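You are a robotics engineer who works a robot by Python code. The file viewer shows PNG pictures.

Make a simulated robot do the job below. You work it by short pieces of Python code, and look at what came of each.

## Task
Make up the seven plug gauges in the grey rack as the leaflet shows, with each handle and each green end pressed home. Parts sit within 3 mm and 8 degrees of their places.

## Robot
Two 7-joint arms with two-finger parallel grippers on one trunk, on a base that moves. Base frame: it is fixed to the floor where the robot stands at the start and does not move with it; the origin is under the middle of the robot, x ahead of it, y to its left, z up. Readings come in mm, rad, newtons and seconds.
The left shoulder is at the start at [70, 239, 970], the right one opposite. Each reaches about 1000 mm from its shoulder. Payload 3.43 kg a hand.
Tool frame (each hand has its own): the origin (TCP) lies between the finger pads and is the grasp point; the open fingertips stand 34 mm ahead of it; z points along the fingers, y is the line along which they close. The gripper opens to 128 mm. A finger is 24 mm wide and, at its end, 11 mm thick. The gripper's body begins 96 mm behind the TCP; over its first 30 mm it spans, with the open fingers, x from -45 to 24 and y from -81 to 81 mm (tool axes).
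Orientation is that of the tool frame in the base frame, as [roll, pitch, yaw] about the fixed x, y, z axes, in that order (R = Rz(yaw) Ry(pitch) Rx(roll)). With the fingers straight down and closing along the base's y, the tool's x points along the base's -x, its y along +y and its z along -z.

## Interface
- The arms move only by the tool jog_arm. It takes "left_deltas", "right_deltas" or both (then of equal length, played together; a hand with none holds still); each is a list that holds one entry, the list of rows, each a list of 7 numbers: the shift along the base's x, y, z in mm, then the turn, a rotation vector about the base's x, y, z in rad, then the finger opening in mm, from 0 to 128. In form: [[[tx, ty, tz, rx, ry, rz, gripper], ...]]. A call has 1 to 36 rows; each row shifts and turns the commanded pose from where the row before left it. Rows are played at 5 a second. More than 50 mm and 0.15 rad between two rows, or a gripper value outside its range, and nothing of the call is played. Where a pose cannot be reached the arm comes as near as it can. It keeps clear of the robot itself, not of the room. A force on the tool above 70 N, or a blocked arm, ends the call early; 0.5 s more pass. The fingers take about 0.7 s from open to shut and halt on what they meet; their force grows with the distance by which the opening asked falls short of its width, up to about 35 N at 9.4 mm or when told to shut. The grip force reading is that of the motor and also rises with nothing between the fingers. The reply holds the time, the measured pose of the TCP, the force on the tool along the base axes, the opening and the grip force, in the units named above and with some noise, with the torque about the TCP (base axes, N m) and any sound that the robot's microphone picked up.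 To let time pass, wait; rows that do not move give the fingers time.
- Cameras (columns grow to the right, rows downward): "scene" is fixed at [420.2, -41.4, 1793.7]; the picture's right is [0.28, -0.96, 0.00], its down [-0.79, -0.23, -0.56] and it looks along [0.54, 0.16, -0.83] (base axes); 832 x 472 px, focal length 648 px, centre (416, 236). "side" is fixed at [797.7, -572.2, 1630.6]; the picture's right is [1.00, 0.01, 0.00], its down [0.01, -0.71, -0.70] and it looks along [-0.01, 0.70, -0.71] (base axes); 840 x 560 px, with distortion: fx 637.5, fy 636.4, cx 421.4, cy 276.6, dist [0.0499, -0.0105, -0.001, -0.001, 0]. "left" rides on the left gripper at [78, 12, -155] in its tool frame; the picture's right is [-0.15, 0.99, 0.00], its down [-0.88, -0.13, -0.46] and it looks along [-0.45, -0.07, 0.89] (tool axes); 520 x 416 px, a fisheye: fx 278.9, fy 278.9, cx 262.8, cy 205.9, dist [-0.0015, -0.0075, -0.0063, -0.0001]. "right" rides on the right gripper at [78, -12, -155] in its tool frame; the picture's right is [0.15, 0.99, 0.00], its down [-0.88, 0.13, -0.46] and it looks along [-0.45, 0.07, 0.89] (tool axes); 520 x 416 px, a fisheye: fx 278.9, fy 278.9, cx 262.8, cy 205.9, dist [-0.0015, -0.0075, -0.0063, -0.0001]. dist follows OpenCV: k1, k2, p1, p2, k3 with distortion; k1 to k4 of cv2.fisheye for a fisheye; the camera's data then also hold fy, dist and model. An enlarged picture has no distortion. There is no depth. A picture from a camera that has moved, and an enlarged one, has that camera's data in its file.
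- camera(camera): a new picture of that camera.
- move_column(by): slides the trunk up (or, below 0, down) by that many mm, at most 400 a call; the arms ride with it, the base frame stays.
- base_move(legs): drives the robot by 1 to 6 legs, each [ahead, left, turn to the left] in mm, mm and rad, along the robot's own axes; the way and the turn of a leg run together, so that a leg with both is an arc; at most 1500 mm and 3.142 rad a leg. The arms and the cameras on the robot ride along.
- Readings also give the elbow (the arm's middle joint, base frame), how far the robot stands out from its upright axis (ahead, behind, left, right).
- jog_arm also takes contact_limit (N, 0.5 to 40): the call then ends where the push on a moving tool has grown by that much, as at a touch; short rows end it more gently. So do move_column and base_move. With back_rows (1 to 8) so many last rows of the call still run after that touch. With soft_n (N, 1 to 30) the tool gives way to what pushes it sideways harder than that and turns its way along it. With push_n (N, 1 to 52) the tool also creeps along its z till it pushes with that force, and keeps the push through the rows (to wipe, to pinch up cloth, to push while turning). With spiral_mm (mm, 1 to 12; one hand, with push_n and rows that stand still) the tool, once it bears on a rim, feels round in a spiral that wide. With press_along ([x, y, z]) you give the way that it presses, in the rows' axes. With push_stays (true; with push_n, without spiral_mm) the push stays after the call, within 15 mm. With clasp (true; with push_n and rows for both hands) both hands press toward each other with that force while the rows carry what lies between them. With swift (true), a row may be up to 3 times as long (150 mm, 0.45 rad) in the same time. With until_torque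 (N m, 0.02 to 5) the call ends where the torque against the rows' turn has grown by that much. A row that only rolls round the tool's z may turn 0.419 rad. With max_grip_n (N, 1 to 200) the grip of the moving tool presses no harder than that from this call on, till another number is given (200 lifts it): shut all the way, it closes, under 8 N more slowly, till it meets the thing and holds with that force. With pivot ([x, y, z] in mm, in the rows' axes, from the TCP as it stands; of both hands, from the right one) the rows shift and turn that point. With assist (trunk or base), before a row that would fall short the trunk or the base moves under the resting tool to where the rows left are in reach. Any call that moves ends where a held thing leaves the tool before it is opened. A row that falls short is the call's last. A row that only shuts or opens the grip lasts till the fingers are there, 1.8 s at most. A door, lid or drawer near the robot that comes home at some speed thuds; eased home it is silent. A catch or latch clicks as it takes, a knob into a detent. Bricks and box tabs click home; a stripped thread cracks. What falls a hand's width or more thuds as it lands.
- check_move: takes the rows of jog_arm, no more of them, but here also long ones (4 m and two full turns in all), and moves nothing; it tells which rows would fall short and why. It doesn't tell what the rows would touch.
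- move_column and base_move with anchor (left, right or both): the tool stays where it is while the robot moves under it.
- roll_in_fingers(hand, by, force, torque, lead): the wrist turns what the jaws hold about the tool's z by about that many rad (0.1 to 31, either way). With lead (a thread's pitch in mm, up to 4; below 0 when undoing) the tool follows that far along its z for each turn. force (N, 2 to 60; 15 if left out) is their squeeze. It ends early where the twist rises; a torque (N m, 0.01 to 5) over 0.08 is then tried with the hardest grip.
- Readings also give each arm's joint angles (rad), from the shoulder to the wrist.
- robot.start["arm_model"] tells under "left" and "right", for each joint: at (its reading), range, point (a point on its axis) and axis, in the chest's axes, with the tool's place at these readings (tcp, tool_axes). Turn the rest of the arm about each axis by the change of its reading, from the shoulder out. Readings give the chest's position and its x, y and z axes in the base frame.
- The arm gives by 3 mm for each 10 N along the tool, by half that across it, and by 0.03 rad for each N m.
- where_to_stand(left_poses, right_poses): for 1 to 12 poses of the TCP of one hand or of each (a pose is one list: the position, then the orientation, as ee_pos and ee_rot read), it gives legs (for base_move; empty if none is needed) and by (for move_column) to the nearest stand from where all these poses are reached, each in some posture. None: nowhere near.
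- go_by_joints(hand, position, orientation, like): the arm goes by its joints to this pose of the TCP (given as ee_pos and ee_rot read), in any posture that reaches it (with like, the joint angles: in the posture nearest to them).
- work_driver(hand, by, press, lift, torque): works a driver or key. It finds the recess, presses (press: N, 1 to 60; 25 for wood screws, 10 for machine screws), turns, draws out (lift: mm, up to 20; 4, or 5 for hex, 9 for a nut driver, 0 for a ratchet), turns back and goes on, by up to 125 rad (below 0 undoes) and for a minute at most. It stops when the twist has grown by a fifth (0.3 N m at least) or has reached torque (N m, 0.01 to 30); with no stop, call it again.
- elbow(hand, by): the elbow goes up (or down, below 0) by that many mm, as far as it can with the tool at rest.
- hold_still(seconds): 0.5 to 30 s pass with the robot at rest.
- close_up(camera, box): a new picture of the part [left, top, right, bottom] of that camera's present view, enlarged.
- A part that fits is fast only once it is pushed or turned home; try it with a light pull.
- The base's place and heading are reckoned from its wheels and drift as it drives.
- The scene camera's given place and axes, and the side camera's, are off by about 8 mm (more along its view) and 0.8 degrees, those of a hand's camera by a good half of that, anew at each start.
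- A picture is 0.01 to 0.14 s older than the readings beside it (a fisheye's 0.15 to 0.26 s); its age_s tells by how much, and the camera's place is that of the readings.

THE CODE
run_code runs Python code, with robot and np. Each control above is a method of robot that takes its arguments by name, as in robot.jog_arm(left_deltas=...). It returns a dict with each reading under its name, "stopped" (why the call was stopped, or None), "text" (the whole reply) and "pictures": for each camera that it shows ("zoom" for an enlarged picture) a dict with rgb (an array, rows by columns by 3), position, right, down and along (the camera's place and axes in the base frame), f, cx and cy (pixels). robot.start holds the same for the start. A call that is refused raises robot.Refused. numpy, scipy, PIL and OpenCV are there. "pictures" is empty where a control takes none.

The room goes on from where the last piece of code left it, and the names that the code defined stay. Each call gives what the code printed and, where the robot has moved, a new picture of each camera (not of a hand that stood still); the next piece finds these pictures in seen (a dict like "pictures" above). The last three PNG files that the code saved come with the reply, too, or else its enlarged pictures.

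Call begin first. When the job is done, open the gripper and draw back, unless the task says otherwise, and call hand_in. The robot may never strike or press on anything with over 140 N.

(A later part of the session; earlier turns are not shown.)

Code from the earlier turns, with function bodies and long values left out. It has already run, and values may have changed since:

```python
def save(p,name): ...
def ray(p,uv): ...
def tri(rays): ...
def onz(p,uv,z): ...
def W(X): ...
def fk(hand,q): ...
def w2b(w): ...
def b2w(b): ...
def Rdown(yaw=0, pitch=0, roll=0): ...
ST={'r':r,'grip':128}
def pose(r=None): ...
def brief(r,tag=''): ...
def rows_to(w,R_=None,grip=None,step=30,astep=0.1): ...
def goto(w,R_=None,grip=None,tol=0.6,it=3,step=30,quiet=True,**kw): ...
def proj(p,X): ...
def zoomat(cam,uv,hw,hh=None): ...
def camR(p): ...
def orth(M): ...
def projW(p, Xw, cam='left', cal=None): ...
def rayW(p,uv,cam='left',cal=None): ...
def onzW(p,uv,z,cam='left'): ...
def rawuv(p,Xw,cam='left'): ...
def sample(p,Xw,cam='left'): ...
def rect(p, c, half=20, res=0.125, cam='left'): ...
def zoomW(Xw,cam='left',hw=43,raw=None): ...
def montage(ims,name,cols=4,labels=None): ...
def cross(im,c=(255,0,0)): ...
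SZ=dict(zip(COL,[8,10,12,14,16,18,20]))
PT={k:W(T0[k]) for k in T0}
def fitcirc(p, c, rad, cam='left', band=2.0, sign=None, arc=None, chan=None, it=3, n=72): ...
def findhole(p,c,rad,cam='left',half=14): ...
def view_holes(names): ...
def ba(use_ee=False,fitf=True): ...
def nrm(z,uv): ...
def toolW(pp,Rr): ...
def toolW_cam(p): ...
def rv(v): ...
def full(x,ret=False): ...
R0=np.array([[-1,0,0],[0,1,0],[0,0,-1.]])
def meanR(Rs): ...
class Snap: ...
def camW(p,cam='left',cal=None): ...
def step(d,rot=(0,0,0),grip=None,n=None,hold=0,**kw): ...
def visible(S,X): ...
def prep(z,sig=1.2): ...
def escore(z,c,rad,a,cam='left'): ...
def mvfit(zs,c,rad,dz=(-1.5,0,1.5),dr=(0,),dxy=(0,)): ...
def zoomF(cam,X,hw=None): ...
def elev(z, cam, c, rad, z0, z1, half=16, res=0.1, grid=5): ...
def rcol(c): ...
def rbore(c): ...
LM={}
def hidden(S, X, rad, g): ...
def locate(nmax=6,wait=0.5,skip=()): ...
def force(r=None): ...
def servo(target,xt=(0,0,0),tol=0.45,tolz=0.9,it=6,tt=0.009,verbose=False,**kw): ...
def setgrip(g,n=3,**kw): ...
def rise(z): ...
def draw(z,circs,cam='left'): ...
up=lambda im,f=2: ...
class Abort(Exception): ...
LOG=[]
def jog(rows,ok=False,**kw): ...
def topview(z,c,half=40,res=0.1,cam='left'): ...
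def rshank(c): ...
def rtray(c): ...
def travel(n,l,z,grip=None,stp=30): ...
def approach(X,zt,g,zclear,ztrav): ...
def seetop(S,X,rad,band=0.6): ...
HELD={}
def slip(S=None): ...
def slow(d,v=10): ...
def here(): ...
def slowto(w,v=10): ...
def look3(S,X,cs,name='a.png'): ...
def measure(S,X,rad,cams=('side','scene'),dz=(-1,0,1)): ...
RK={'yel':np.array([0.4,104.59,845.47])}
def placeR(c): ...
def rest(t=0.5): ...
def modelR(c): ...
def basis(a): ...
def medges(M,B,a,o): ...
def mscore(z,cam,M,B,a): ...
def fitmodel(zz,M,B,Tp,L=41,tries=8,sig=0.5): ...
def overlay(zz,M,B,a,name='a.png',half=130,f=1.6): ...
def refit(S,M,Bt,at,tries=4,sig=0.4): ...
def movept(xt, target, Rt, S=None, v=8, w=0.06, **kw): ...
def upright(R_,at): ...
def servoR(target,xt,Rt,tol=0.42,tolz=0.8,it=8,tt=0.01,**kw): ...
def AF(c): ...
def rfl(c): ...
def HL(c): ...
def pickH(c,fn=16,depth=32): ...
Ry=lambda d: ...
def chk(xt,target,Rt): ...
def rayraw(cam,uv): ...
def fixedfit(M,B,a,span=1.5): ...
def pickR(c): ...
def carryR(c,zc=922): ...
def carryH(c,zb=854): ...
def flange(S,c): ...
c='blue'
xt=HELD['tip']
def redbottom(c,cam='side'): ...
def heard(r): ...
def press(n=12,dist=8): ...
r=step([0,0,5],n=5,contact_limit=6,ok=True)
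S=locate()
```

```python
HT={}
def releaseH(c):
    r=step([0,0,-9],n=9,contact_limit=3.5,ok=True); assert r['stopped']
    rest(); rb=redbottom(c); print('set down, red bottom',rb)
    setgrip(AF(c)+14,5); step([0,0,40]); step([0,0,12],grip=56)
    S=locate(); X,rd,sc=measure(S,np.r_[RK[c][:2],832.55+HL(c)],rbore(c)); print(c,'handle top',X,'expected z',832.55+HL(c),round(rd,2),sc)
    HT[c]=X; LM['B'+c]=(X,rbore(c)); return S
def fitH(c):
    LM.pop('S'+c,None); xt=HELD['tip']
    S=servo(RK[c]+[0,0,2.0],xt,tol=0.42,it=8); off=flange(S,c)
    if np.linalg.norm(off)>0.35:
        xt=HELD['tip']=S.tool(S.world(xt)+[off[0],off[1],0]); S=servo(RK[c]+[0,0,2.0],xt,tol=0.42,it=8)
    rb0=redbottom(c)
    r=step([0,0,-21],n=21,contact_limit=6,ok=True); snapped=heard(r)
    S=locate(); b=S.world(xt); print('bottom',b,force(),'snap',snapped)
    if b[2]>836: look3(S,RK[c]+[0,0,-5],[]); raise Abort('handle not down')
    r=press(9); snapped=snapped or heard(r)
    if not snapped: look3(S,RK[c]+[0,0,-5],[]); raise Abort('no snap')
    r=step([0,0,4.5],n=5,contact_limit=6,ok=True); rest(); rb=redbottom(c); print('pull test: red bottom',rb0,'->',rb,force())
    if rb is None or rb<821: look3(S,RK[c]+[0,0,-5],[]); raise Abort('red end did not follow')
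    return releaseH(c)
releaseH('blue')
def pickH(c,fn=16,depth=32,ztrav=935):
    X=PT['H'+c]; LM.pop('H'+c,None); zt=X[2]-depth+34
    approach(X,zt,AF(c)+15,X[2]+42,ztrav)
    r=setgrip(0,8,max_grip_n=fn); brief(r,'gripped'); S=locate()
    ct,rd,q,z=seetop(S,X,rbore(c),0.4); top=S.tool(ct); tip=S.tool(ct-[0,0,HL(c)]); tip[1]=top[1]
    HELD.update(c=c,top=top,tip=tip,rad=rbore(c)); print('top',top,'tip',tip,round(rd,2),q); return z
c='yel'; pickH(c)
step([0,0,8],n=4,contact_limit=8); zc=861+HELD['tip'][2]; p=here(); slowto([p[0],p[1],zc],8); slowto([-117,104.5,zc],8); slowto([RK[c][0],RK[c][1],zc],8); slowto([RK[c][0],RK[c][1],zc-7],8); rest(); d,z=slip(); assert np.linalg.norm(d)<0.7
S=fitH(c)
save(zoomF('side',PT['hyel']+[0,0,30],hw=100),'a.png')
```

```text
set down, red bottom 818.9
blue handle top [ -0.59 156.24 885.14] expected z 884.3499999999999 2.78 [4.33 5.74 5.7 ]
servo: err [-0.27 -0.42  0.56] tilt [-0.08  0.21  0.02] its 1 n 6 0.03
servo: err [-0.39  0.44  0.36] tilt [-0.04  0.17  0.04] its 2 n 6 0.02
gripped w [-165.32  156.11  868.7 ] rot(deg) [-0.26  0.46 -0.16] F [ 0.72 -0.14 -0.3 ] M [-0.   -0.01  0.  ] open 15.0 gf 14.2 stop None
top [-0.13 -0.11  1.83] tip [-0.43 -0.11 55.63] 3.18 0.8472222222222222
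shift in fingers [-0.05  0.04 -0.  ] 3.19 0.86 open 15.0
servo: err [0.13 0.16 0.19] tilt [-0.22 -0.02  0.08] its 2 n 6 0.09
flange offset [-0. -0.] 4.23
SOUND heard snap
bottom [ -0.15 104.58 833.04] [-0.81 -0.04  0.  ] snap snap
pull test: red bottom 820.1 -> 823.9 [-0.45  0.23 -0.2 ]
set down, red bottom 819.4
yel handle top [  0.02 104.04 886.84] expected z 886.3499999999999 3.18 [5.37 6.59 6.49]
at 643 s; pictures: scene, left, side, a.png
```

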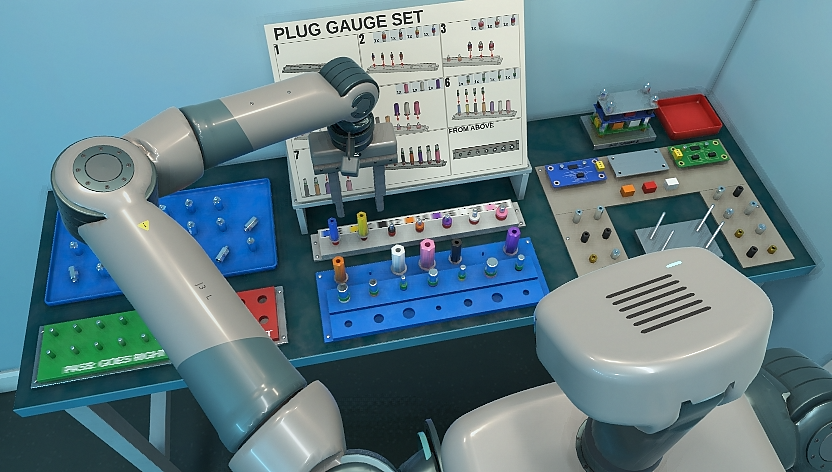

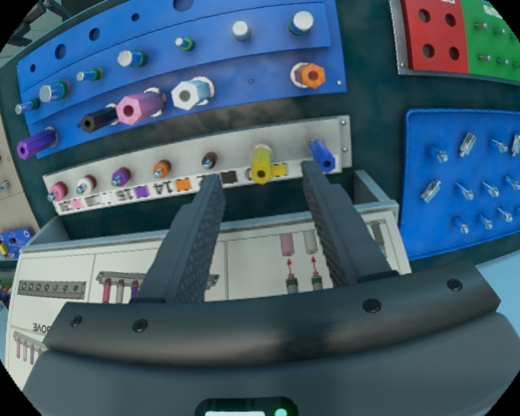

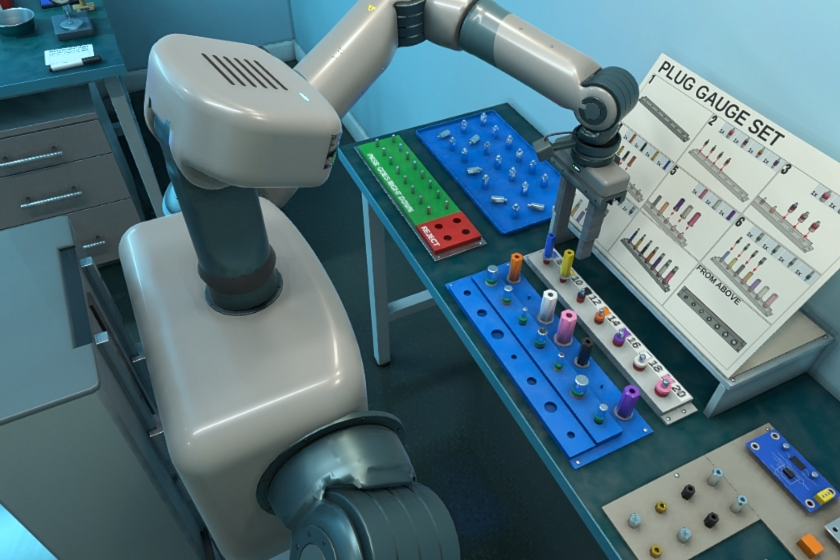

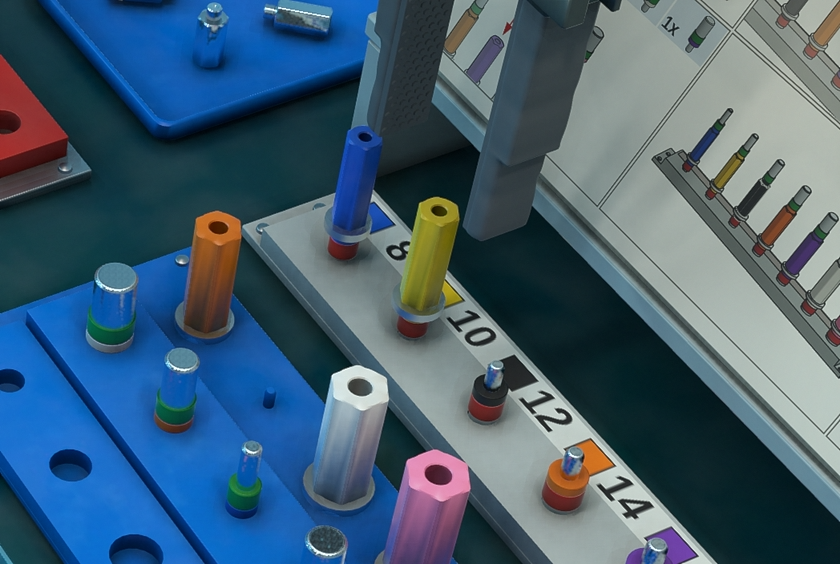

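```python
def carryH(c):
    step([0,0,12],n=6,contact_limit=8)
    zc=854+HELD['tip'][2]; p=here(); T=RK[c]
    slowto([p[0],p[1],zc],8); slowto([-34,p[1],zc],8); slowto([-34,T[1],zc],10); slowto([T[0],T[1],zc],8); rest(); d,z=slip()
    if np.linalg.norm(d)>0.7: raise Abort('shifted')
LM['tRblack']=(np.r_[-165.35,PT['Rblack'][1],812.0],rtray('black'))
for c in ('black','orange'):
    pickH(c,ztrav=945); carryH(c); S=fitH(c)
save(zoomF('side',PT['hblack']+[0,0,30],hw=100),'a.png')
```

```text
servo: err [-0.24  0.23  0.67] tilt [-0.12 -0.14 -0.3 ] its 2 n 6 0.05
servo: err [-0.29 -0.39 -0.45] tilt [-0.14 -0.16 -0.32] its 1 n 6 0.05
gripped w [-68.25 -51.71 859.7 ] rot(deg) [ 0.02 -0.06 -0.39] F [-0.62  0.54  1.  ] M [-0.04  0.04 -0.03] open 16.6 gf 13.2 stop None
top [ 0.25 -0.02  1.93] tip [ 0.32 -0.02 57.73] 3.74 0.7083333333333334
shift in fingers [-0.02  0.04  0.  ] 3.74 0.82 open 16.6
servo: err [-0.12  0.2   0.19] tilt [-0.04 -0.39 -0.25] its 1 n 6 0.05
flange offset [-0.  -0.2] 4.73
SOUND heard snap
bottom [  0.31  52.45 832.89] [0.49 0.31 0.5 ] snap snap
pull test: red bottom 819.6 -> 823.7 [-0.36 -0.49 -0.3 ]
set down, red bottom 820.2
black handle top [  0.27  52.48 888.97] expected z 888.3499999999999 3.64 [3.38 4.4  4.44]
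servo: err [ 0.59  0.54 -0.54] tilt [-0.16  0.08 -0.1 ] its 0 n 6 0.04
servo: err [-0.37 -0.2  -0.52] tilt [-0.12  0.12 -0.1 ] its 1 n 6 0.05
gripped w [-68.59 156.91 862.7 ] rot(deg) [-0.32  0.46 -0.27] F [-0.27 -0.54 -0.3 ] M [-0.    0.01  0.  ] open 17.9 gf 13.6 stop None
top [ 0.08 -0.07  1.82] tip [-0.32 -0.07 59.62] 4.13 0.7777777777777778
shift in fingers [-0.8   1.18 -0.02] 3.85 0.44 open 18.1
Traceback (most recent call last):
  File "code56", line 9, in <module>
    pickH(c,ztrav=945); carryH(c); S=fitH(c)
                        ~~~~~~^^^
  File "code56", line 6, in carryH
    if np.linalg.norm(d)>0.7: raise Abort('shifted')
                              ^^^^^^^^^^^^^^^^^^^^^^
Abort: shifted
at 707 s; pictures: scene, left, side, 2923_zoom.png, 2924_zoom.png, 2932_zoom.png
```

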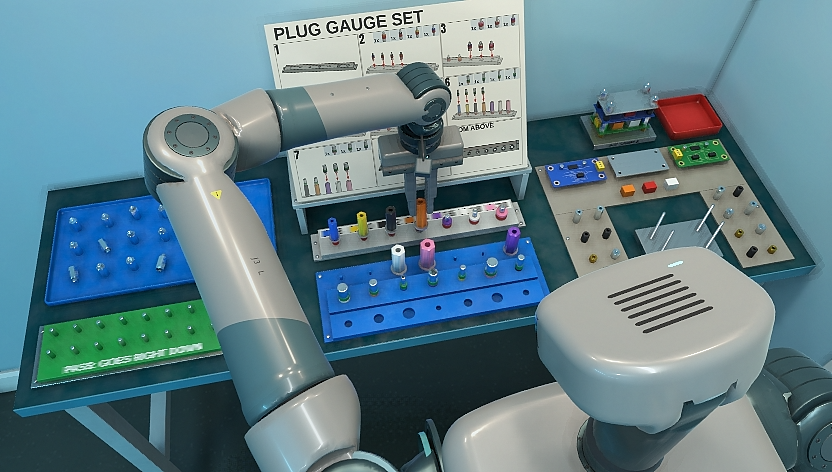

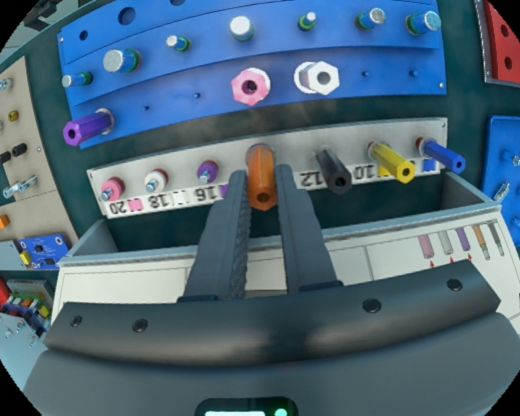

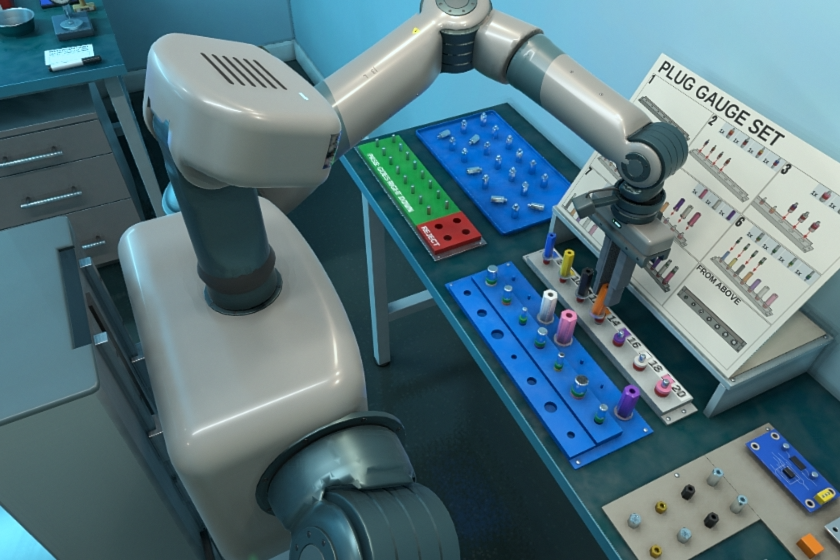

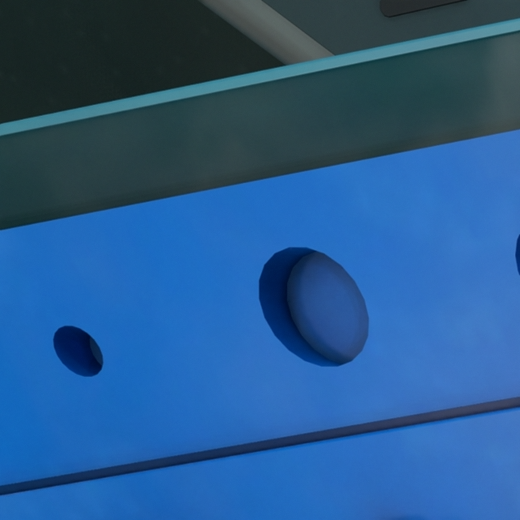

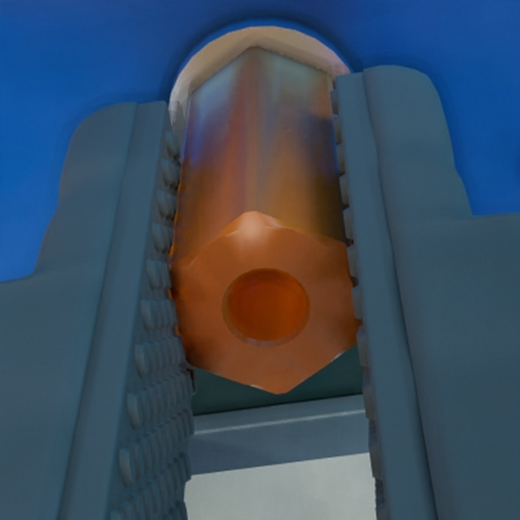

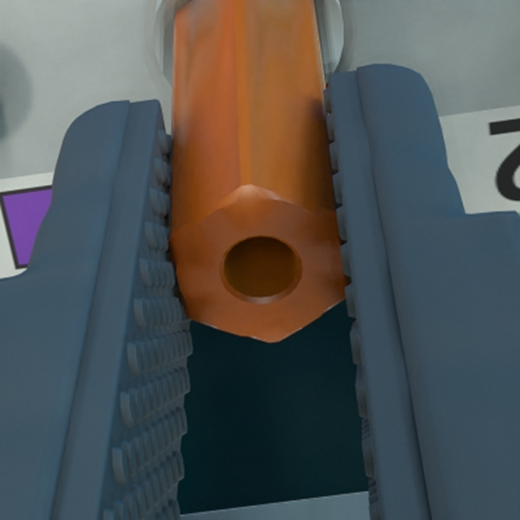

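```python
for t in LOG[-5:]:
    print([l for l in t.split('\n') if l.startswith(('time','left_contact','left_open','left_grip','heard','stopped'))])
S=Snap(); S2=locate(wait=0); brief(ST['r']); print(S2.p,S2.used,S2.err); S=S2
Xm=np.array([0,0,868.])
zz=[(S.zoom(Xm),'left'),(zoomF('side',Xm),'side'),(zoomF('scene',Xm),'scene')]
montage([zz[0][0]['rgb'],zz[1][0]['rgb'][20:540,160:680],zz[2][0]['rgb'][:,156:676]],'a.png',3)
```

```text
['time: 697.0', 'left_contact_force: [-0.2, -0.3, -1.1]', 'left_opening: 17.9', 'left_grip_force: 13.3']
['time: 699.0', 'left_contact_force: [-0.1, 0.2, 0.1]', 'left_opening: 17.9', 'left_grip_force: 13.5']
['time: 700.7', 'left_contact_force: [0.4, -0.7, 0.1]', 'left_opening: 17.9', 'left_grip_force: 13.3']
['time: 704.6', 'left_contact_force: [-0.3, -0.6, -0.1]', 'left_opening: 17.9', 'left_grip_force: 14.0']
['time: 706.4', 'left_contact_force: [-3.1, -2.2, 1.5]', 'left_opening: 18.2', 'left_grip_force: 13.7']
 w [ -3.21  -1.2  914.2 ] rot(deg) [-0.32  0.86 -0.16] F [-3.18 -1.2   1.7 ] M [-0.03  0.22  0.04] open 18.1 gf 13.6 stop None
[ -2.3   -0.56 914.09] ['Bblack', 'Hpink', 'Hwhite', 'Byel', 'Swhite', 'Gpurple'] 0.05949676161931287
at 707 s; pictures: a.png
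```

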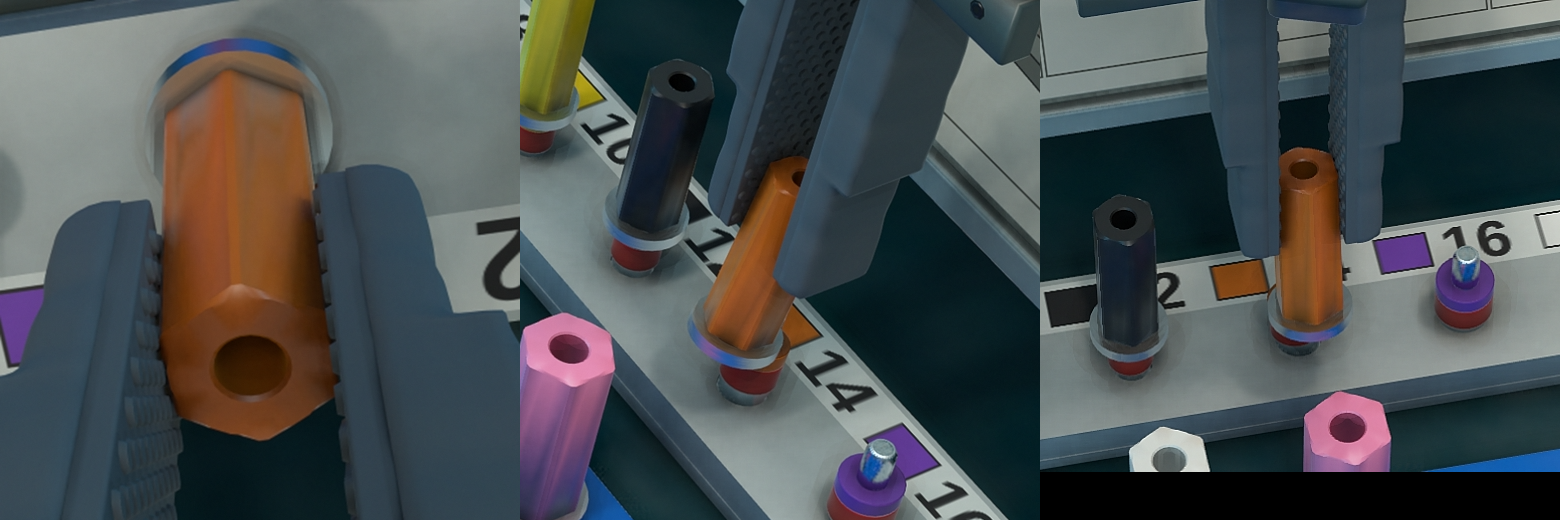

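```python
slow([-7,0,0],v=3); slow([0,0,12],v=4); S=locate(); brief(ST['r'])
def modelH(c):
    L=HL(c); return dict(circ=[(L,rbore(c),'top'),(0.2,rfl(c),'band'),(4.1,rfl(c)-0.05,'band')],cyl=[])
c='orange'; Mh=modelH(c); L=HL(c)
Xm=np.array([-12,0,880.])
zz=[(S.zoom(Xm),'left'),(zoomF('side',Xm),'side'),(zoomF('scene',Xm),'scene')]
montage([zz[0][0]['rgb'],zz[1][0]['rgb'][20:540,160:680],zz[2][0]['rgb'][:,156:676]],'a.png',3)
print('red end',measure(S,RK[c],rshank(c),cams=('side','scene')))
```

```text
w [ -8.75  -0.42 925.2 ] rot(deg) [-0.26  0.4  -0.16] F [-0.22  0.22 -0.3 ] M [0.   0.   0.04] open 18.1 gf 13.9 stop None
red end (array([  0.13,  -0.87, 845.61]), np.float64(2.6087870724492066), array([0.98, 2.93, 1.07]))
at 710 s; pictures: scene, left, side, a.png
```

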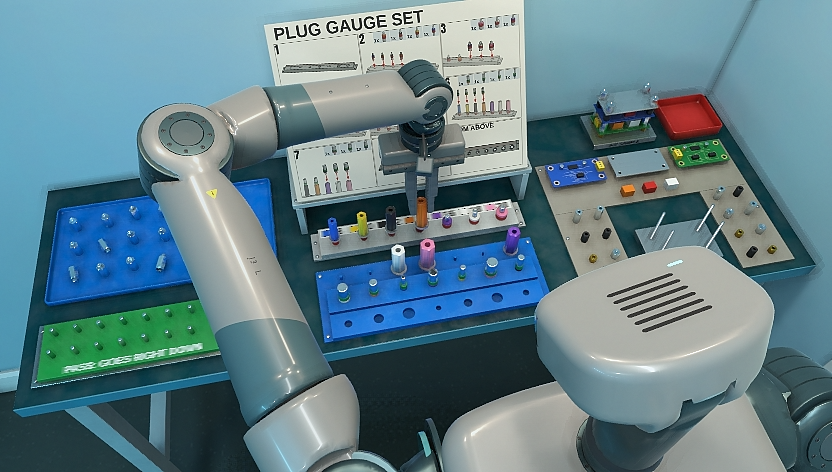

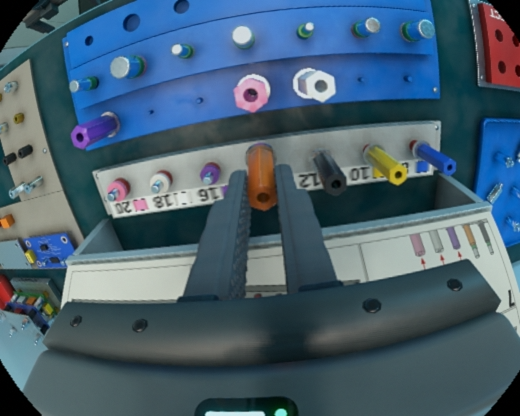

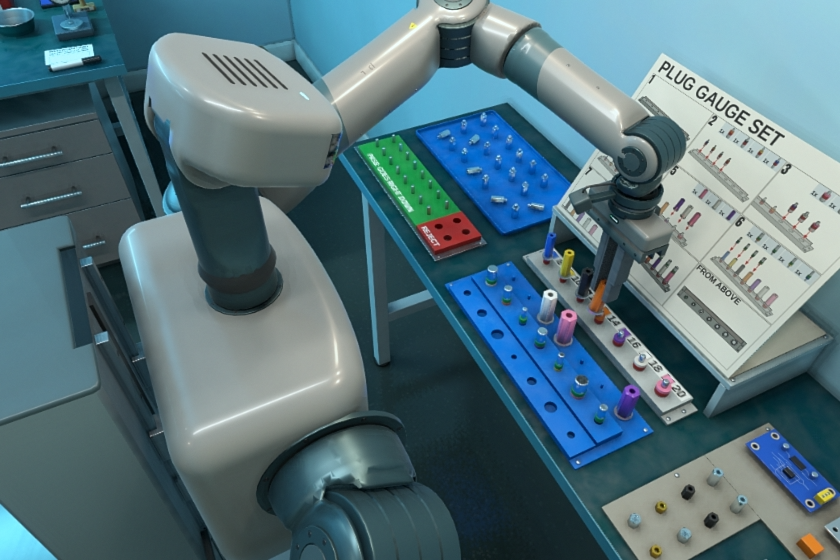

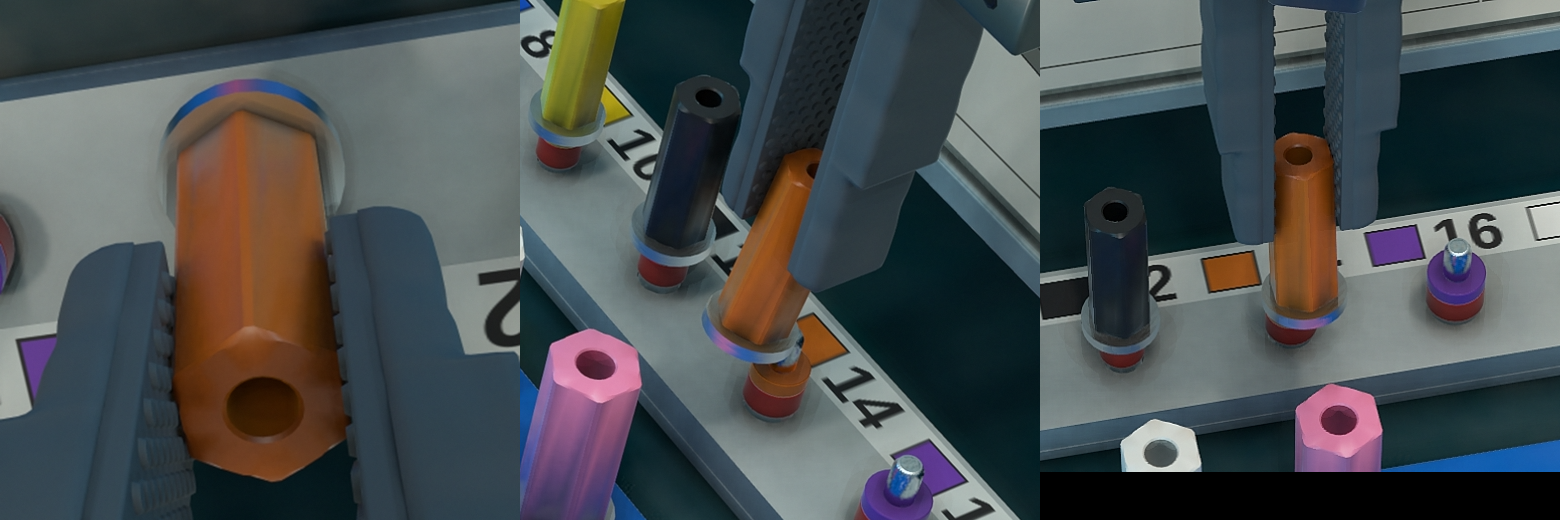

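```python
(z1,_),(zsd,_),(zsc,_)=zz
Tp,e=tri([rayW(z1,(264,408)),rayW(zsd,(455,188),'side'),rayW(zsc,(413,155),'scene')]); print(Tp,np.array(e))
Bq,e=tri([rayW(z1,(254,165)),rayW(zsd,(390,353),'side'),rayW(zsc,(420,300),'scene')]); print(Bq,np.array(e),np.linalg.norm(Tp-Bq))
def modelH(c):
    L=HL(c); return dict(circ=[(L,rbore(c),'top'),(0.2,rfl(c),'band'),(4.1,rfl(c)-0.05,'band')],cyl=[(8,L-6,AF(c)/2)][:0])
a=(Tp-Bq)/np.linalg.norm(Tp-Bq)
B,a,sc=fitmodel(zz,Mh,Tp-L*a,Tp,L=L,tries=12,sig=0.9); print(B,a,sc,np.degrees(np.arccos(a[2])),'tool bottom',S.tool(B),'top',S.tool(B+L*a),a@S.R)
overlay(zz,Mh,B,a,half=190,f=1.1)
```

```text
[ -9.     0.34 914.62] [0.5  0.51 0.02]
[-16.73  -0.51 853.9 ] [0.57 0.41 0.23] 61.222504684420116
[-17.67  -0.55 855.56] [0.17 0.01 0.98] 3.8635584176694113 9.988860665533004 tool bottom [ 8.3  -0.28 70.09] top [-1.33 -0.14 13.09] [-0.17  0.   -0.99]
at 710 s; pictures: a.png
```

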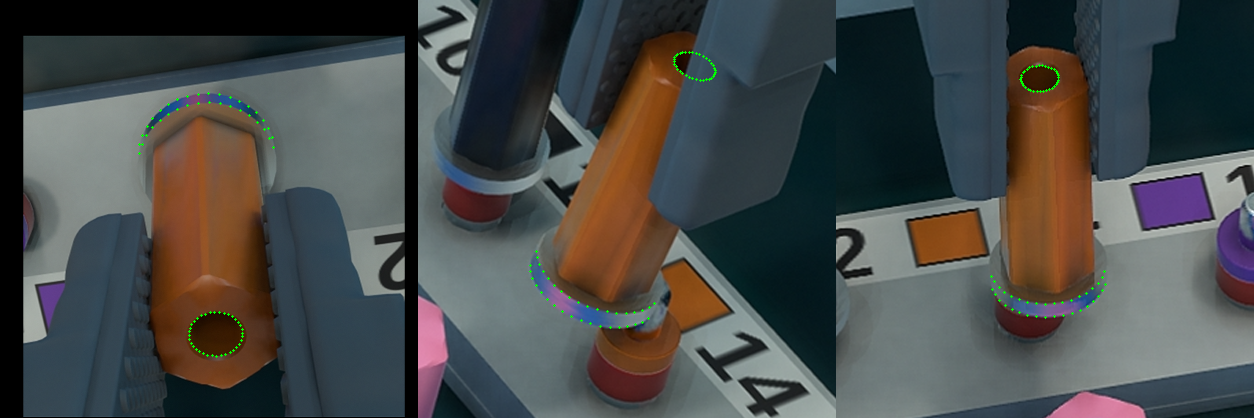

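```python
Bt,at=S.tool(B),a@S.R; at[1]=0; at/=np.linalg.norm(at)
Rt=upright(R0,at)
movept(Bt,[-10,0,862],Rt,S,v=4,w=0.04); movept(Bt,[18,0,864],Rt,v=5)
S=locate(skip=('Sorange',)); X,rd,sc=measure(S,RK[c],rshank(c)+0.1); print('shank',X,rd,sc); RK[c]=X
LM.pop('Sorange',None)
movept(Bt,RK[c]+[0,0,16],Rt,S,v=5); movept(Bt,RK[c]+[0,0,6],Rt,v=3,contact_limit=3); S=locate()
Bw=S.world(Bt); aw=S.R@at; mid=Bw+aw*25; zz=[(S.zoom(mid),'left'),(zoomF('side',mid),'side'),(zoomF('scene',mid),'scene')]
B,a,sc=fitmodel(zz,Mh,Bw,Bw+L*aw,L=L,tries=6,sig=0.4); print(B,a,sc,S.tool(B),Bt,a@S.R,at); overlay(zz,Mh,B,a,half=190,f=1.1)
```

```text
shank [ -0.18  -0.23 845.33] 3.0209587268747926 [4.06 5.89 5.34]
[ -0.51  -0.14 850.85] [0.01 0.   1.  ] 3.4853732730579488 [ 8.29 -0.35 70.26] [ 8.3  -0.28 70.09] [-0.17  0.   -0.99] [-0.17  0.   -0.99]
at 717 s; pictures: scene, left, side, a.png
```

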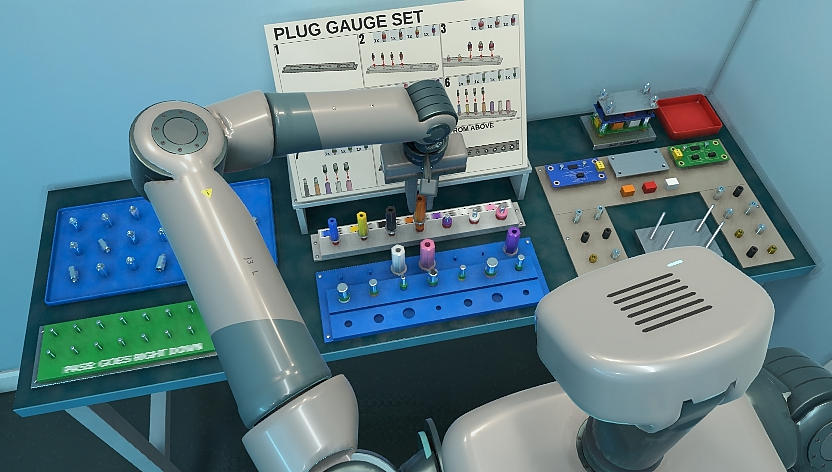

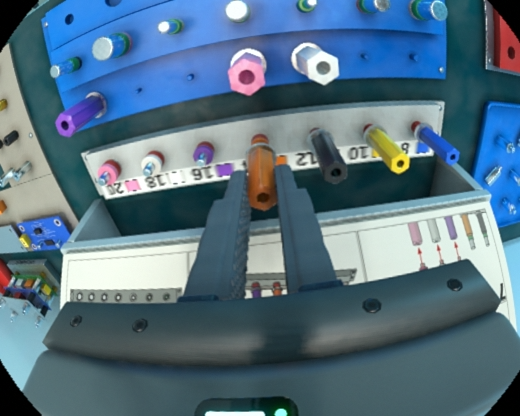

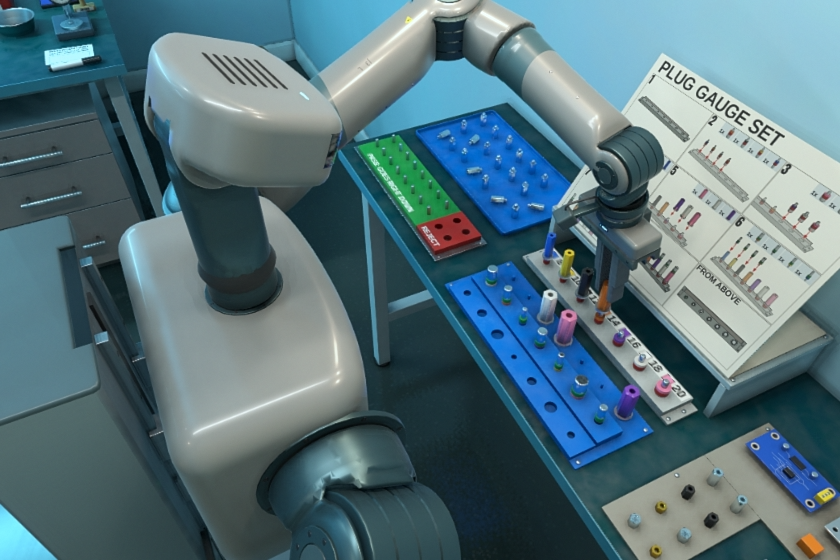

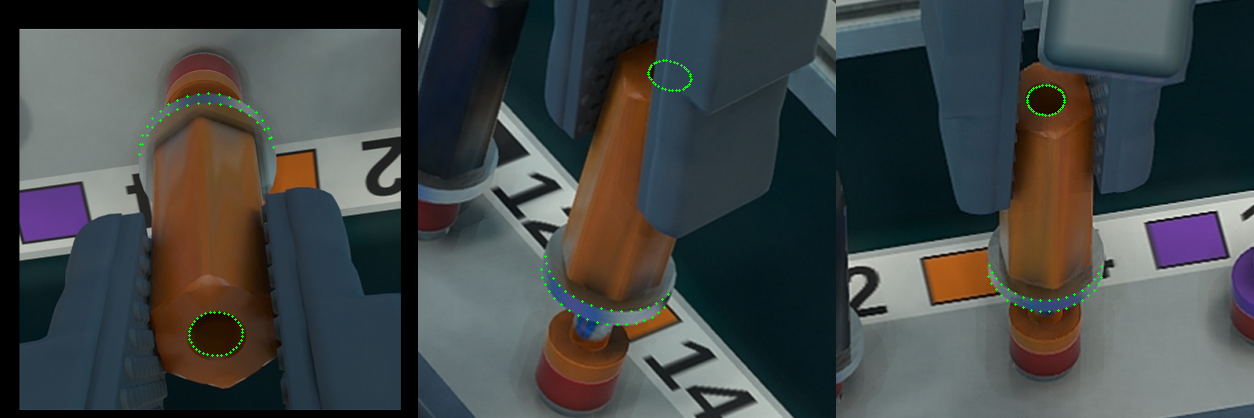

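```python
Bt=(Bt+S.tool(B))/2; at=at+a@S.R; at[1]=0; at/=np.linalg.norm(at); Rt=upright(R0,at)
S=servoR(RK[c]+[0,0,2],Bt,Rt,tol=0.4)
def seatH(c,xt):
    rb0=redbottom(c)
    r=step([0,0,-21],n=21,contact_limit=6,ok=True); snapped=heard(r)
    S=locate(); b=S.world(xt); print('bottom',b,force(),'snap',snapped)
    if b[2]>836: look3(S,RK[c]+[0,0,-5],[]); raise Abort('handle not down')
    r=press(9); snapped=snapped or heard(r)
    if not snapped: look3(S,RK[c]+[0,0,-5],[]); raise Abort('no snap')
    r=step([0,0,4.5],n=5,contact_limit=6,ok=True); rest(); rb=redbottom(c); print('pull test: red bottom',rb0,'->',rb,force())
    if rb is None or rb<rb0+2: look3(S,RK[c]+[0,0,-5],[]); raise Abort('red end did not follow')
seatH(c,Bt)
r=step([0,0,-9],n=9,contact_limit=3.5,ok=True); assert r['stopped']
rest(); print('set down',redbottom(c)); setgrip(AF(c)+14,5); step([0,0,32]); movept([0,0,0],[0,0,945],R0,v=15); setgrip(56,3)
S=locate(); X,rd,sc=measure(S,np.r_[RK[c][:2],833.1+HL(c)],rbore(c)); print(c,'handle top',X,'expected z',833.1+HL(c),round(rd,2),sc)
HT[c]=X; LM['B'+c]=(X,rbore(c))
save(zoomF('side',PT['hblack']+[0,0,30],hw=100),'a.png')
```

```text
servo: err [-0.3   0.04  0.37] rot [-0.02  0.42  0.33] its 2 ['Bblack', 'Hpink', 'Hwhite', 'Byel', 'Swhite', 'Gyel'] 0.04
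SOUND heard snap
bottom [ -0.03  -0.33 832.98] [ 0.31 -0.27 -0.6 ] snap snap
pull test: red bottom 819.2 -> 823.5 [ 1.07  0.35 -1.2 ]
set down 819.4
orange handle top [ -0.3   -0.11 890.9 ] expected z 890.9 3.97 [4.94 6.16 6.23]
at 736 s; pictures: scene, left, side, a.png
```

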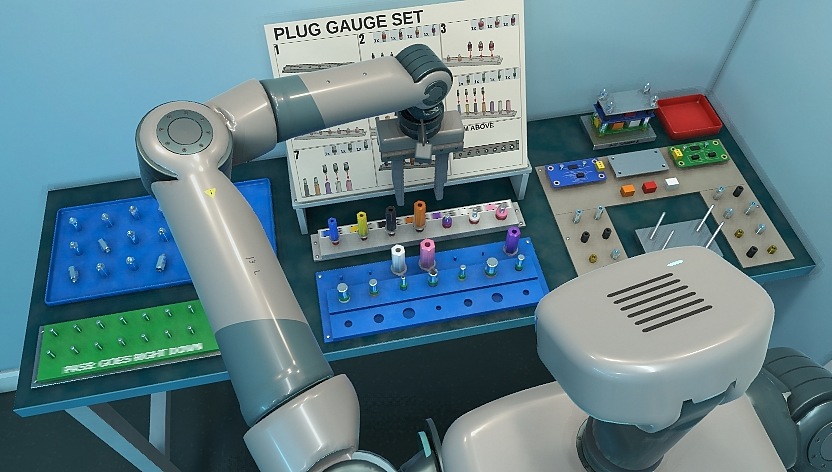

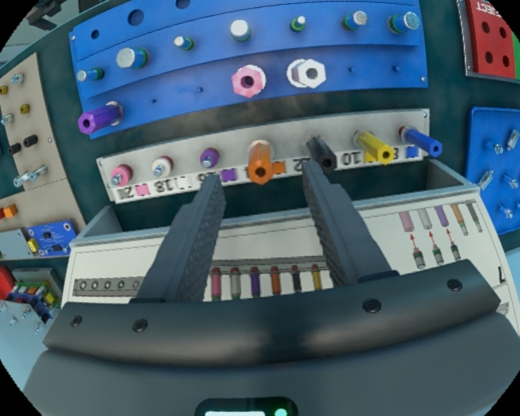

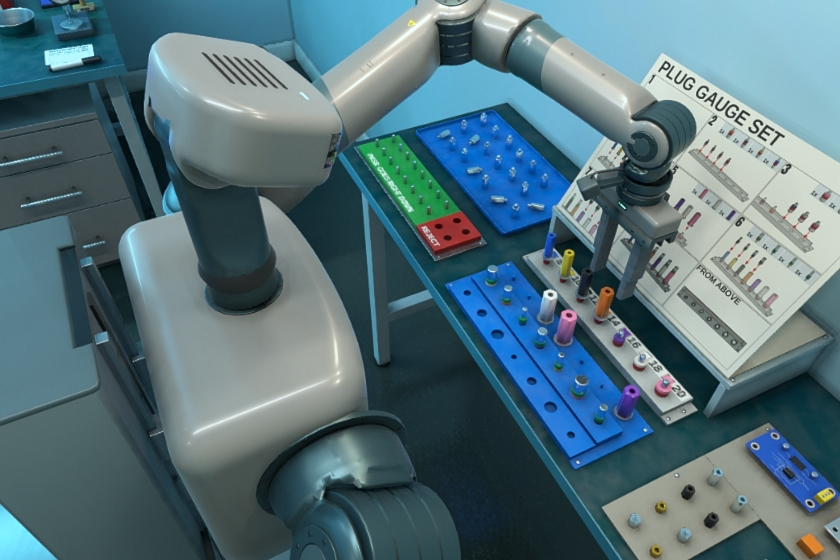

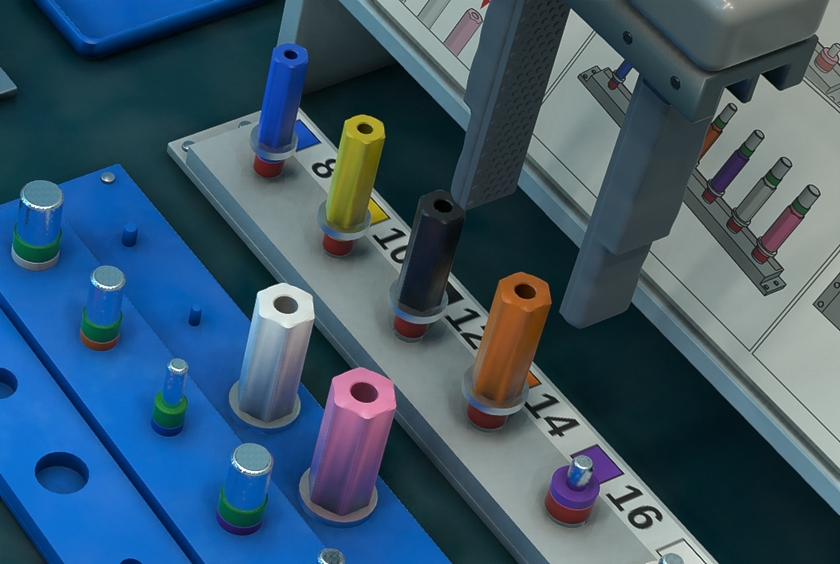

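```python
def okslip():
    rest(); d,z=slip()
    if np.linalg.norm(d)>0.6: save(z,'a.png'); raise Abort('shifted')
def pickH(c,fn=18,depth=45,ztrav=945):
    X=PT['H'+c]; LM.pop('H'+c,None); zt=X[2]-depth+34
    approach(X,zt,AF(c)+11,X[2]+42,ztrav)
    r=setgrip(0,8,max_grip_n=fn); brief(r,'gripped'); S=locate()
    ct,rd,q,z=seetop(S,X,rbore(c),0.4); top=S.tool(ct); tip=S.tool(ct-[0,0,HL(c)]); tip[1]=top[1]
    HELD.update(c=c,top=top,tip=tip,rad=rbore(c)); print('top',top,'tip',tip,round(rd,2),q); return z
def carryH(c):
    step([0,0,12],n=6,contact_limit=8)
    zc=868+HELD['tip'][2]; p=here(); T=RK[c]
    slowto([p[0],p[1],zc],8); slowto([-34,p[1],zc],8); slowto([-34,T[1],zc],10); okslip()
    slowto([T[0],T[1],zc],8); okslip(); slowto([T[0],T[1],zc-14],5); okslip()
def releaseH(c):
    r=step([0,0,-9],n=9,contact_limit=3.5,ok=True); assert r['stopped']
    rest(); rb=redbottom(c); print('set down, red bottom',rb)
    setgrip(AF(c)+11,5); step([0,0,833+HL(c)+42-here()[2]]); step([0,0,12],grip=56)
    S=locate(); X,rd,sc=measure(S,np.r_[RK[c][:2],833.1+HL(c)],rbore(c)); print(c,'handle top',X,'expected z',833.1+HL(c),round(rd,2),sc)
    HT[c]=X; LM['B'+c]=(X,rbore(c)); return S
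def fitH(c):
    LM.pop('S'+c,None); xt=HELD['tip']
    S=servo(RK[c]+[0,0,2.0],xt,tol=0.42,it=8); off=flange(S,c)
    if np.linalg.norm(off)>0.35:
        xt=HELD['tip']=S.tool(S.world(xt)+[off[0],off[1],0]); S=servo(RK[c]+[0,0,2.0],xt,tol=0.42,it=8)
    seatH(c,xt); return releaseH(c)
for c in ('purple','white','pink'):
    pickH(c); carryH(c); S=fitH(c)
save(zoomF('side',PT['horange']+[0,0,30],hw=130),'a.png')
```

```text
servo: err [-0.84 -0.02  0.1 ] tilt [-0.14  0.12 -0.1 ] its 2 n 6 0.08
servo: err [-0.37 -0.29  0.49] tilt [-0.14  0.06 -0.07] its 4 n 6 0.02
gripped w [ -69.13 -155.78  850.5 ] rot(deg) [-0.15  0.   -0.22] F [0.36 0.27 0.3 ] M [ 0.01 -0.02  0.01] open 19.7 gf 17.3 stop None
top [  0.56   0.06 -11.33] tip [ 0.71  0.06 48.47] 4.52 0.8472222222222222
shift in fingers [-0.1  -0.12  0.  ] 4.41 0.85 open 19.7
shift in fingers [-0.1  -0.13  0.  ] 4.4 0.85 open 19.7
shift in fingers [-0.1  -0.11  0.  ] 4.41 0.83 open 19.7
servo: err [-0.09 -0.34  0.24] tilt [-0.04 -0.13 -0.07] its 2 n 6 0.13
flange offset [ 0.4 -0.2] 4.26
servo: err [ 0.31 -0.08 -0.51] tilt [-0.09 -0.11 -0.06] its 3 n 6 0.05
SOUND heard snap
bottom [ -0.64 -51.56 833.02] [-0.85 -1.25  0.3 ] snap snap
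pull test: red bottom 819.4 -> 822.4 [-0.27 -1.43 -1.7 ]
set down, red bottom 819.4
purple handle top [ -0.35 -51.77 892.88] expected z 892.9 4.37 [4.16 5.64 5.58]
servo: err [0.65 0.43 0.4 ] tilt [0.19 0.08 0.4 ] its 1 n 6 0.04
servo: err [-0.14  0.22  0.65] tilt [0.21 0.09 0.39] its 1 n 6 0.04
gripped w [-69.79  50.88 852.6 ] rot(deg) [ 0.15 -0.17  0.36] F [0.9  1.34 3.4 ] M [-0.   -0.02  0.01] open 21.2 gf 17.7 stop None
top [  0.04  -0.02 -11.4 ] tip [ 0.29 -0.02 50.4 ] 4.92 0.6944444444444444
shift in fingers [-0.08 -0.08 -0.  ] 4.77 0.9 open 21.2
shift in fingers [-0.09 -0.09 -0.  ] 4.77 0.9 open 21.2
shift in fingers [-0.09 -0.09 -0.  ] 4.77 0.9 open 21.2
servo: err [-0.33  0.12 -0.08] tilt [ 0.2  -0.18  0.35] its 2 n 6 0.05
flange offset [ 0.2 -0.2] 4.21
SOUND heard snap
bottom [  -0.42 -103.9   833.17] [-0.58  0.4   0.3 ] snap snap
pull test: red bottom 819.6 -> 823.4 [-0.   -1.34 -1.4 ]
set down, red bottom 820.4
white handle top [   0.48 -103.86  894.98] expected z 894.9 4.77 [5.61 7.03 7.19]
servo: err [-0.23 -0.54  0.52] tilt [ 0.01 -0.35 -0.2 ] its 1 n 6 0.04
servo: err [-0.24 -0.53  0.23] tilt [-0.05 -0.37 -0.2 ] its 1 n 6 0.03
gripped w [-68.19   0.57 855.8 ] rot(deg) [ 0.02 -0.29 -0.16] F [ 0.94 -0.14  2.4 ] M [ 0.   -0.04  0.  ] open 22.8 gf 17.1 stop None
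top [  0.13  -0.12 -11.21] tip [ 0.47 -0.12 52.59] 5.24 0.9444444444444444
shift in fingers [-0.15  0.02  0.  ] 5.18 0.92 open 22.8
shift in fingers [-0.14  0.02  0.  ] 5.18 0.92 open 22.8
shift in fingers [-0.14  0.02  0.  ] 5.19 0.9 open 22.8
servo: err [ 0.05  0.18 -0.14] tilt [ 0.07 -0.16 -0.2 ] its 1 n 6 0.02
flange offset [ 0.2 -0. ] 4.28
SOUND heard snap
bottom [  -0.23 -156.4   832.65] [-0.71  1.25 -0.4 ] snap snap
pull test: red bottom 819.1 -> 822.8 [-0.62  1.43 -2.  ]
set down, red bottom 819.7
pink handle top [  -0.13 -156.31  897.01] expected z 896.9 5.17 [5.23 6.49 6.66]
at 870 s; pictures: scene, left, side, a.png
```

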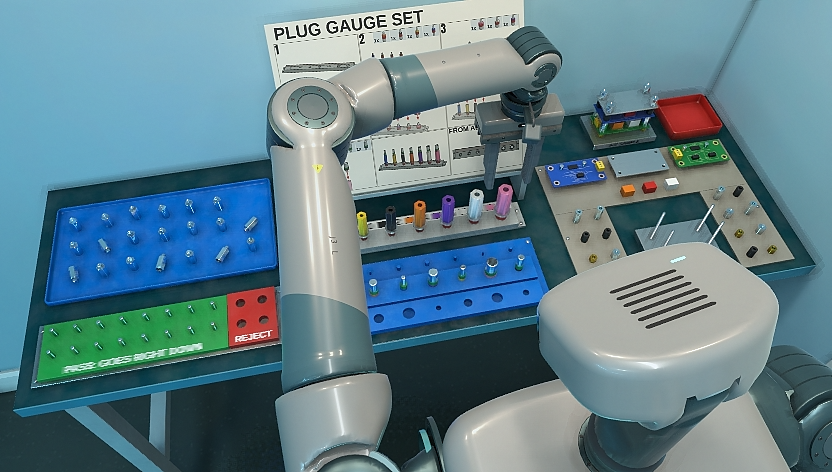

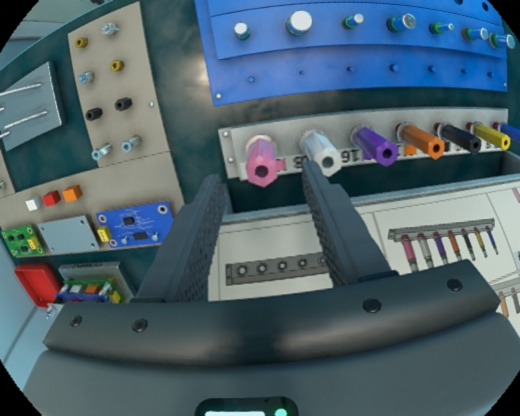

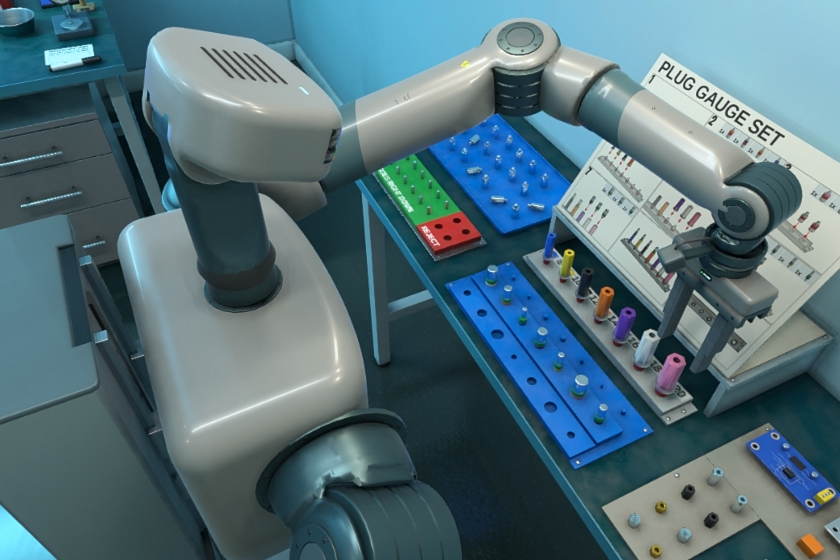

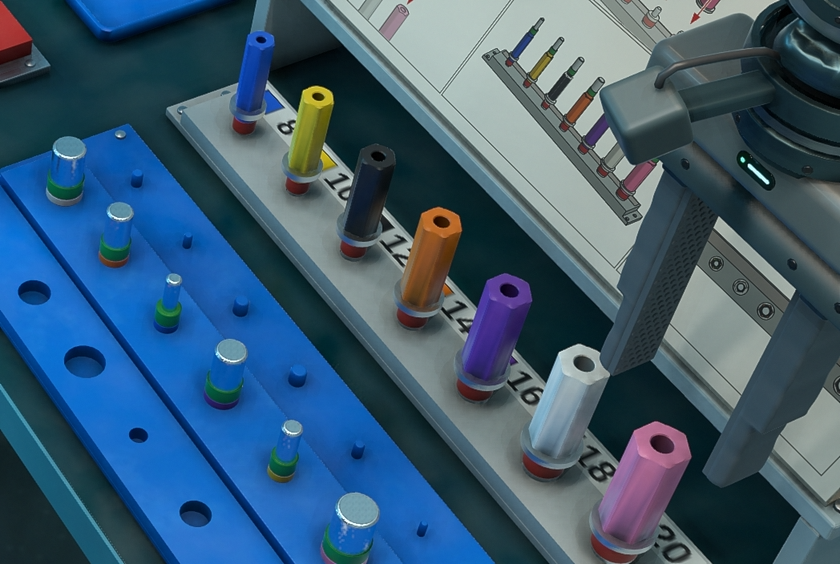

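```python
def rgt(c): return SZ[c]/2-0.79
def pickG(c,fn=18,ztrav=985):
    X=PT['G'+c]; LM.pop('G'+c,None)
    rise(ztrav); p=here(); goto([-69,p[1],p[2]],it=0); 
    g=2*rcol(c)+13
    goto([X[0],X[1],900],grip=g,it=0)
    S=servo([X[0],X[1],894],tol=0.9,tolz=1.5,it=3)
    r=step([0,0,854.5-S.p[2]],contact_limit=5)
    S=servo([X[0],X[1],853.5],tol=0.55,tolz=0.7,it=5)
    r=setgrip(0,8,max_grip_n=fn); brief(r,'gripped'); S=locate()
    ct,rd,q,z=seetop(S,X,rgt(c),0.4); top=S.tool(ct); tip=S.tool(ct-[0,0,49]); tip[1]=top[1]
    HELD.update(c=c,top=top,tip=tip,rad=rgt(c)); print('top',top,'tip',tip,round(rd,2),round(q,2)); return z
def modelG(c):
    d=SZ[c]; rc={'blue':6.15,'yel':6.55}.get(c,rcol(c)); rs=rshank(c)+0.8
    return dict(circ=[(49,d/2-0.79,'top'),(27,rc-0.1,'band'),(18,rc,'band'),(13,rc,'band')],cyl=[(3,12,rs),(13.5,26.5,rc)])
def carryG(c):
    tz=HELD['tip'][2]; X=PT['G'+c]
    step([0,0,15],n=7,contact_limit=8); p=here(); slowto([p[0],p[1],832+tz],8)
    slowto([-62,p[1],832+tz],8)
    S=locate(); Hc=np.r_[X[0],X[1],817.0]; Xh,rd,sc=measure(S,Hc,rshank(c)+1.5,dz=(-.5,0,.5)); print('tray hole',Xh,round(rd,2),sc)
    if np.hypot(*(Xh-Hc)[:2])<0.3 and abs(Xh[2]-817)<0.8: LM['tG'+c]=(Xh,rd)
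    T=HT[c]; slowto([-62,T[1],832+tz],10); okslip()
    zc=T[2]+20+tz; slowto([-62,T[1],zc],8); okslip()
    LM.pop('B'+c,None); S=locate(); Xn,rd,sc=measure(S,T,rbore(c),dz=(0,)); print('bore',Xn,'was',T,round(rd,2),sc)
    if np.linalg.norm(Xn-T)<1.5 and abs(rd-rbore(c))<0.15: HT[c]=T=Xn
    slowto([T[0],T[1],zc],8); okslip(); slowto([T[0],T[1],zc-13],5); okslip()
c='blue'; pickG(c); carryG(c); xt=HELD['tip']
S=servo(HT[c]+[0,0,2.0],xt,tol=0.4,it=8); print(S.used)
look3(S,HT[c]+[0,0,8],[(S.world(xt),rshank(c),(255,0,0))])
```

```text
servo: err [-0.87 -0.05 -0.7 ] tilt [-0.12  0.03  0.21] its 1 n 6 0.03
servo: err [0.62 0.04 0.16] tilt [-0.11  0.02  0.2 ] its 5 n 6 0.03
gripped w [-117.32   53.03  853.5 ] rot(deg) [-0.15  0.17  0.3 ] F [-0.58 -0.04 -0.8 ] M [ 0.02 -0.04 -0.01] open 12.3 gf 17.6 stop None
top [-0.59 -0.26 -0.11] tip [-0.68 -0.26 48.89] 3.2 0.78
tray hole [-117.23   52.17  816.8 ] 3.41 [4.68 6.73 6.58]
shift in fingers [-0.01  0.01 -0.  ] 3.12 0.89 open 12.3
shift in fingers [-0.73  0.02 -0.  ] 3.03 0.72 open 12.3
Traceback (most recent call last):
  File "code63", line 28, in <module>
    c='blue'; pickG(c); carryG(c); xt=HELD['tip']
                        ~~~~~~^^^
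  File "code63", line 24, in carryG
    zc=T[2]+20+tz; slowto([-62,T[1],zc],8); okslip()
                                            ~~~~~~^^
  File "code62", line 4, in okslip
    if np.linalg.norm(d)>0.6: save(z,'a.png'); raise Abort('shifted')
                                               ^^^^^^^^^^^^^^^^^^^^^^
Abort: shifted
at 899 s; pictures: scene, left, side, a.png
```

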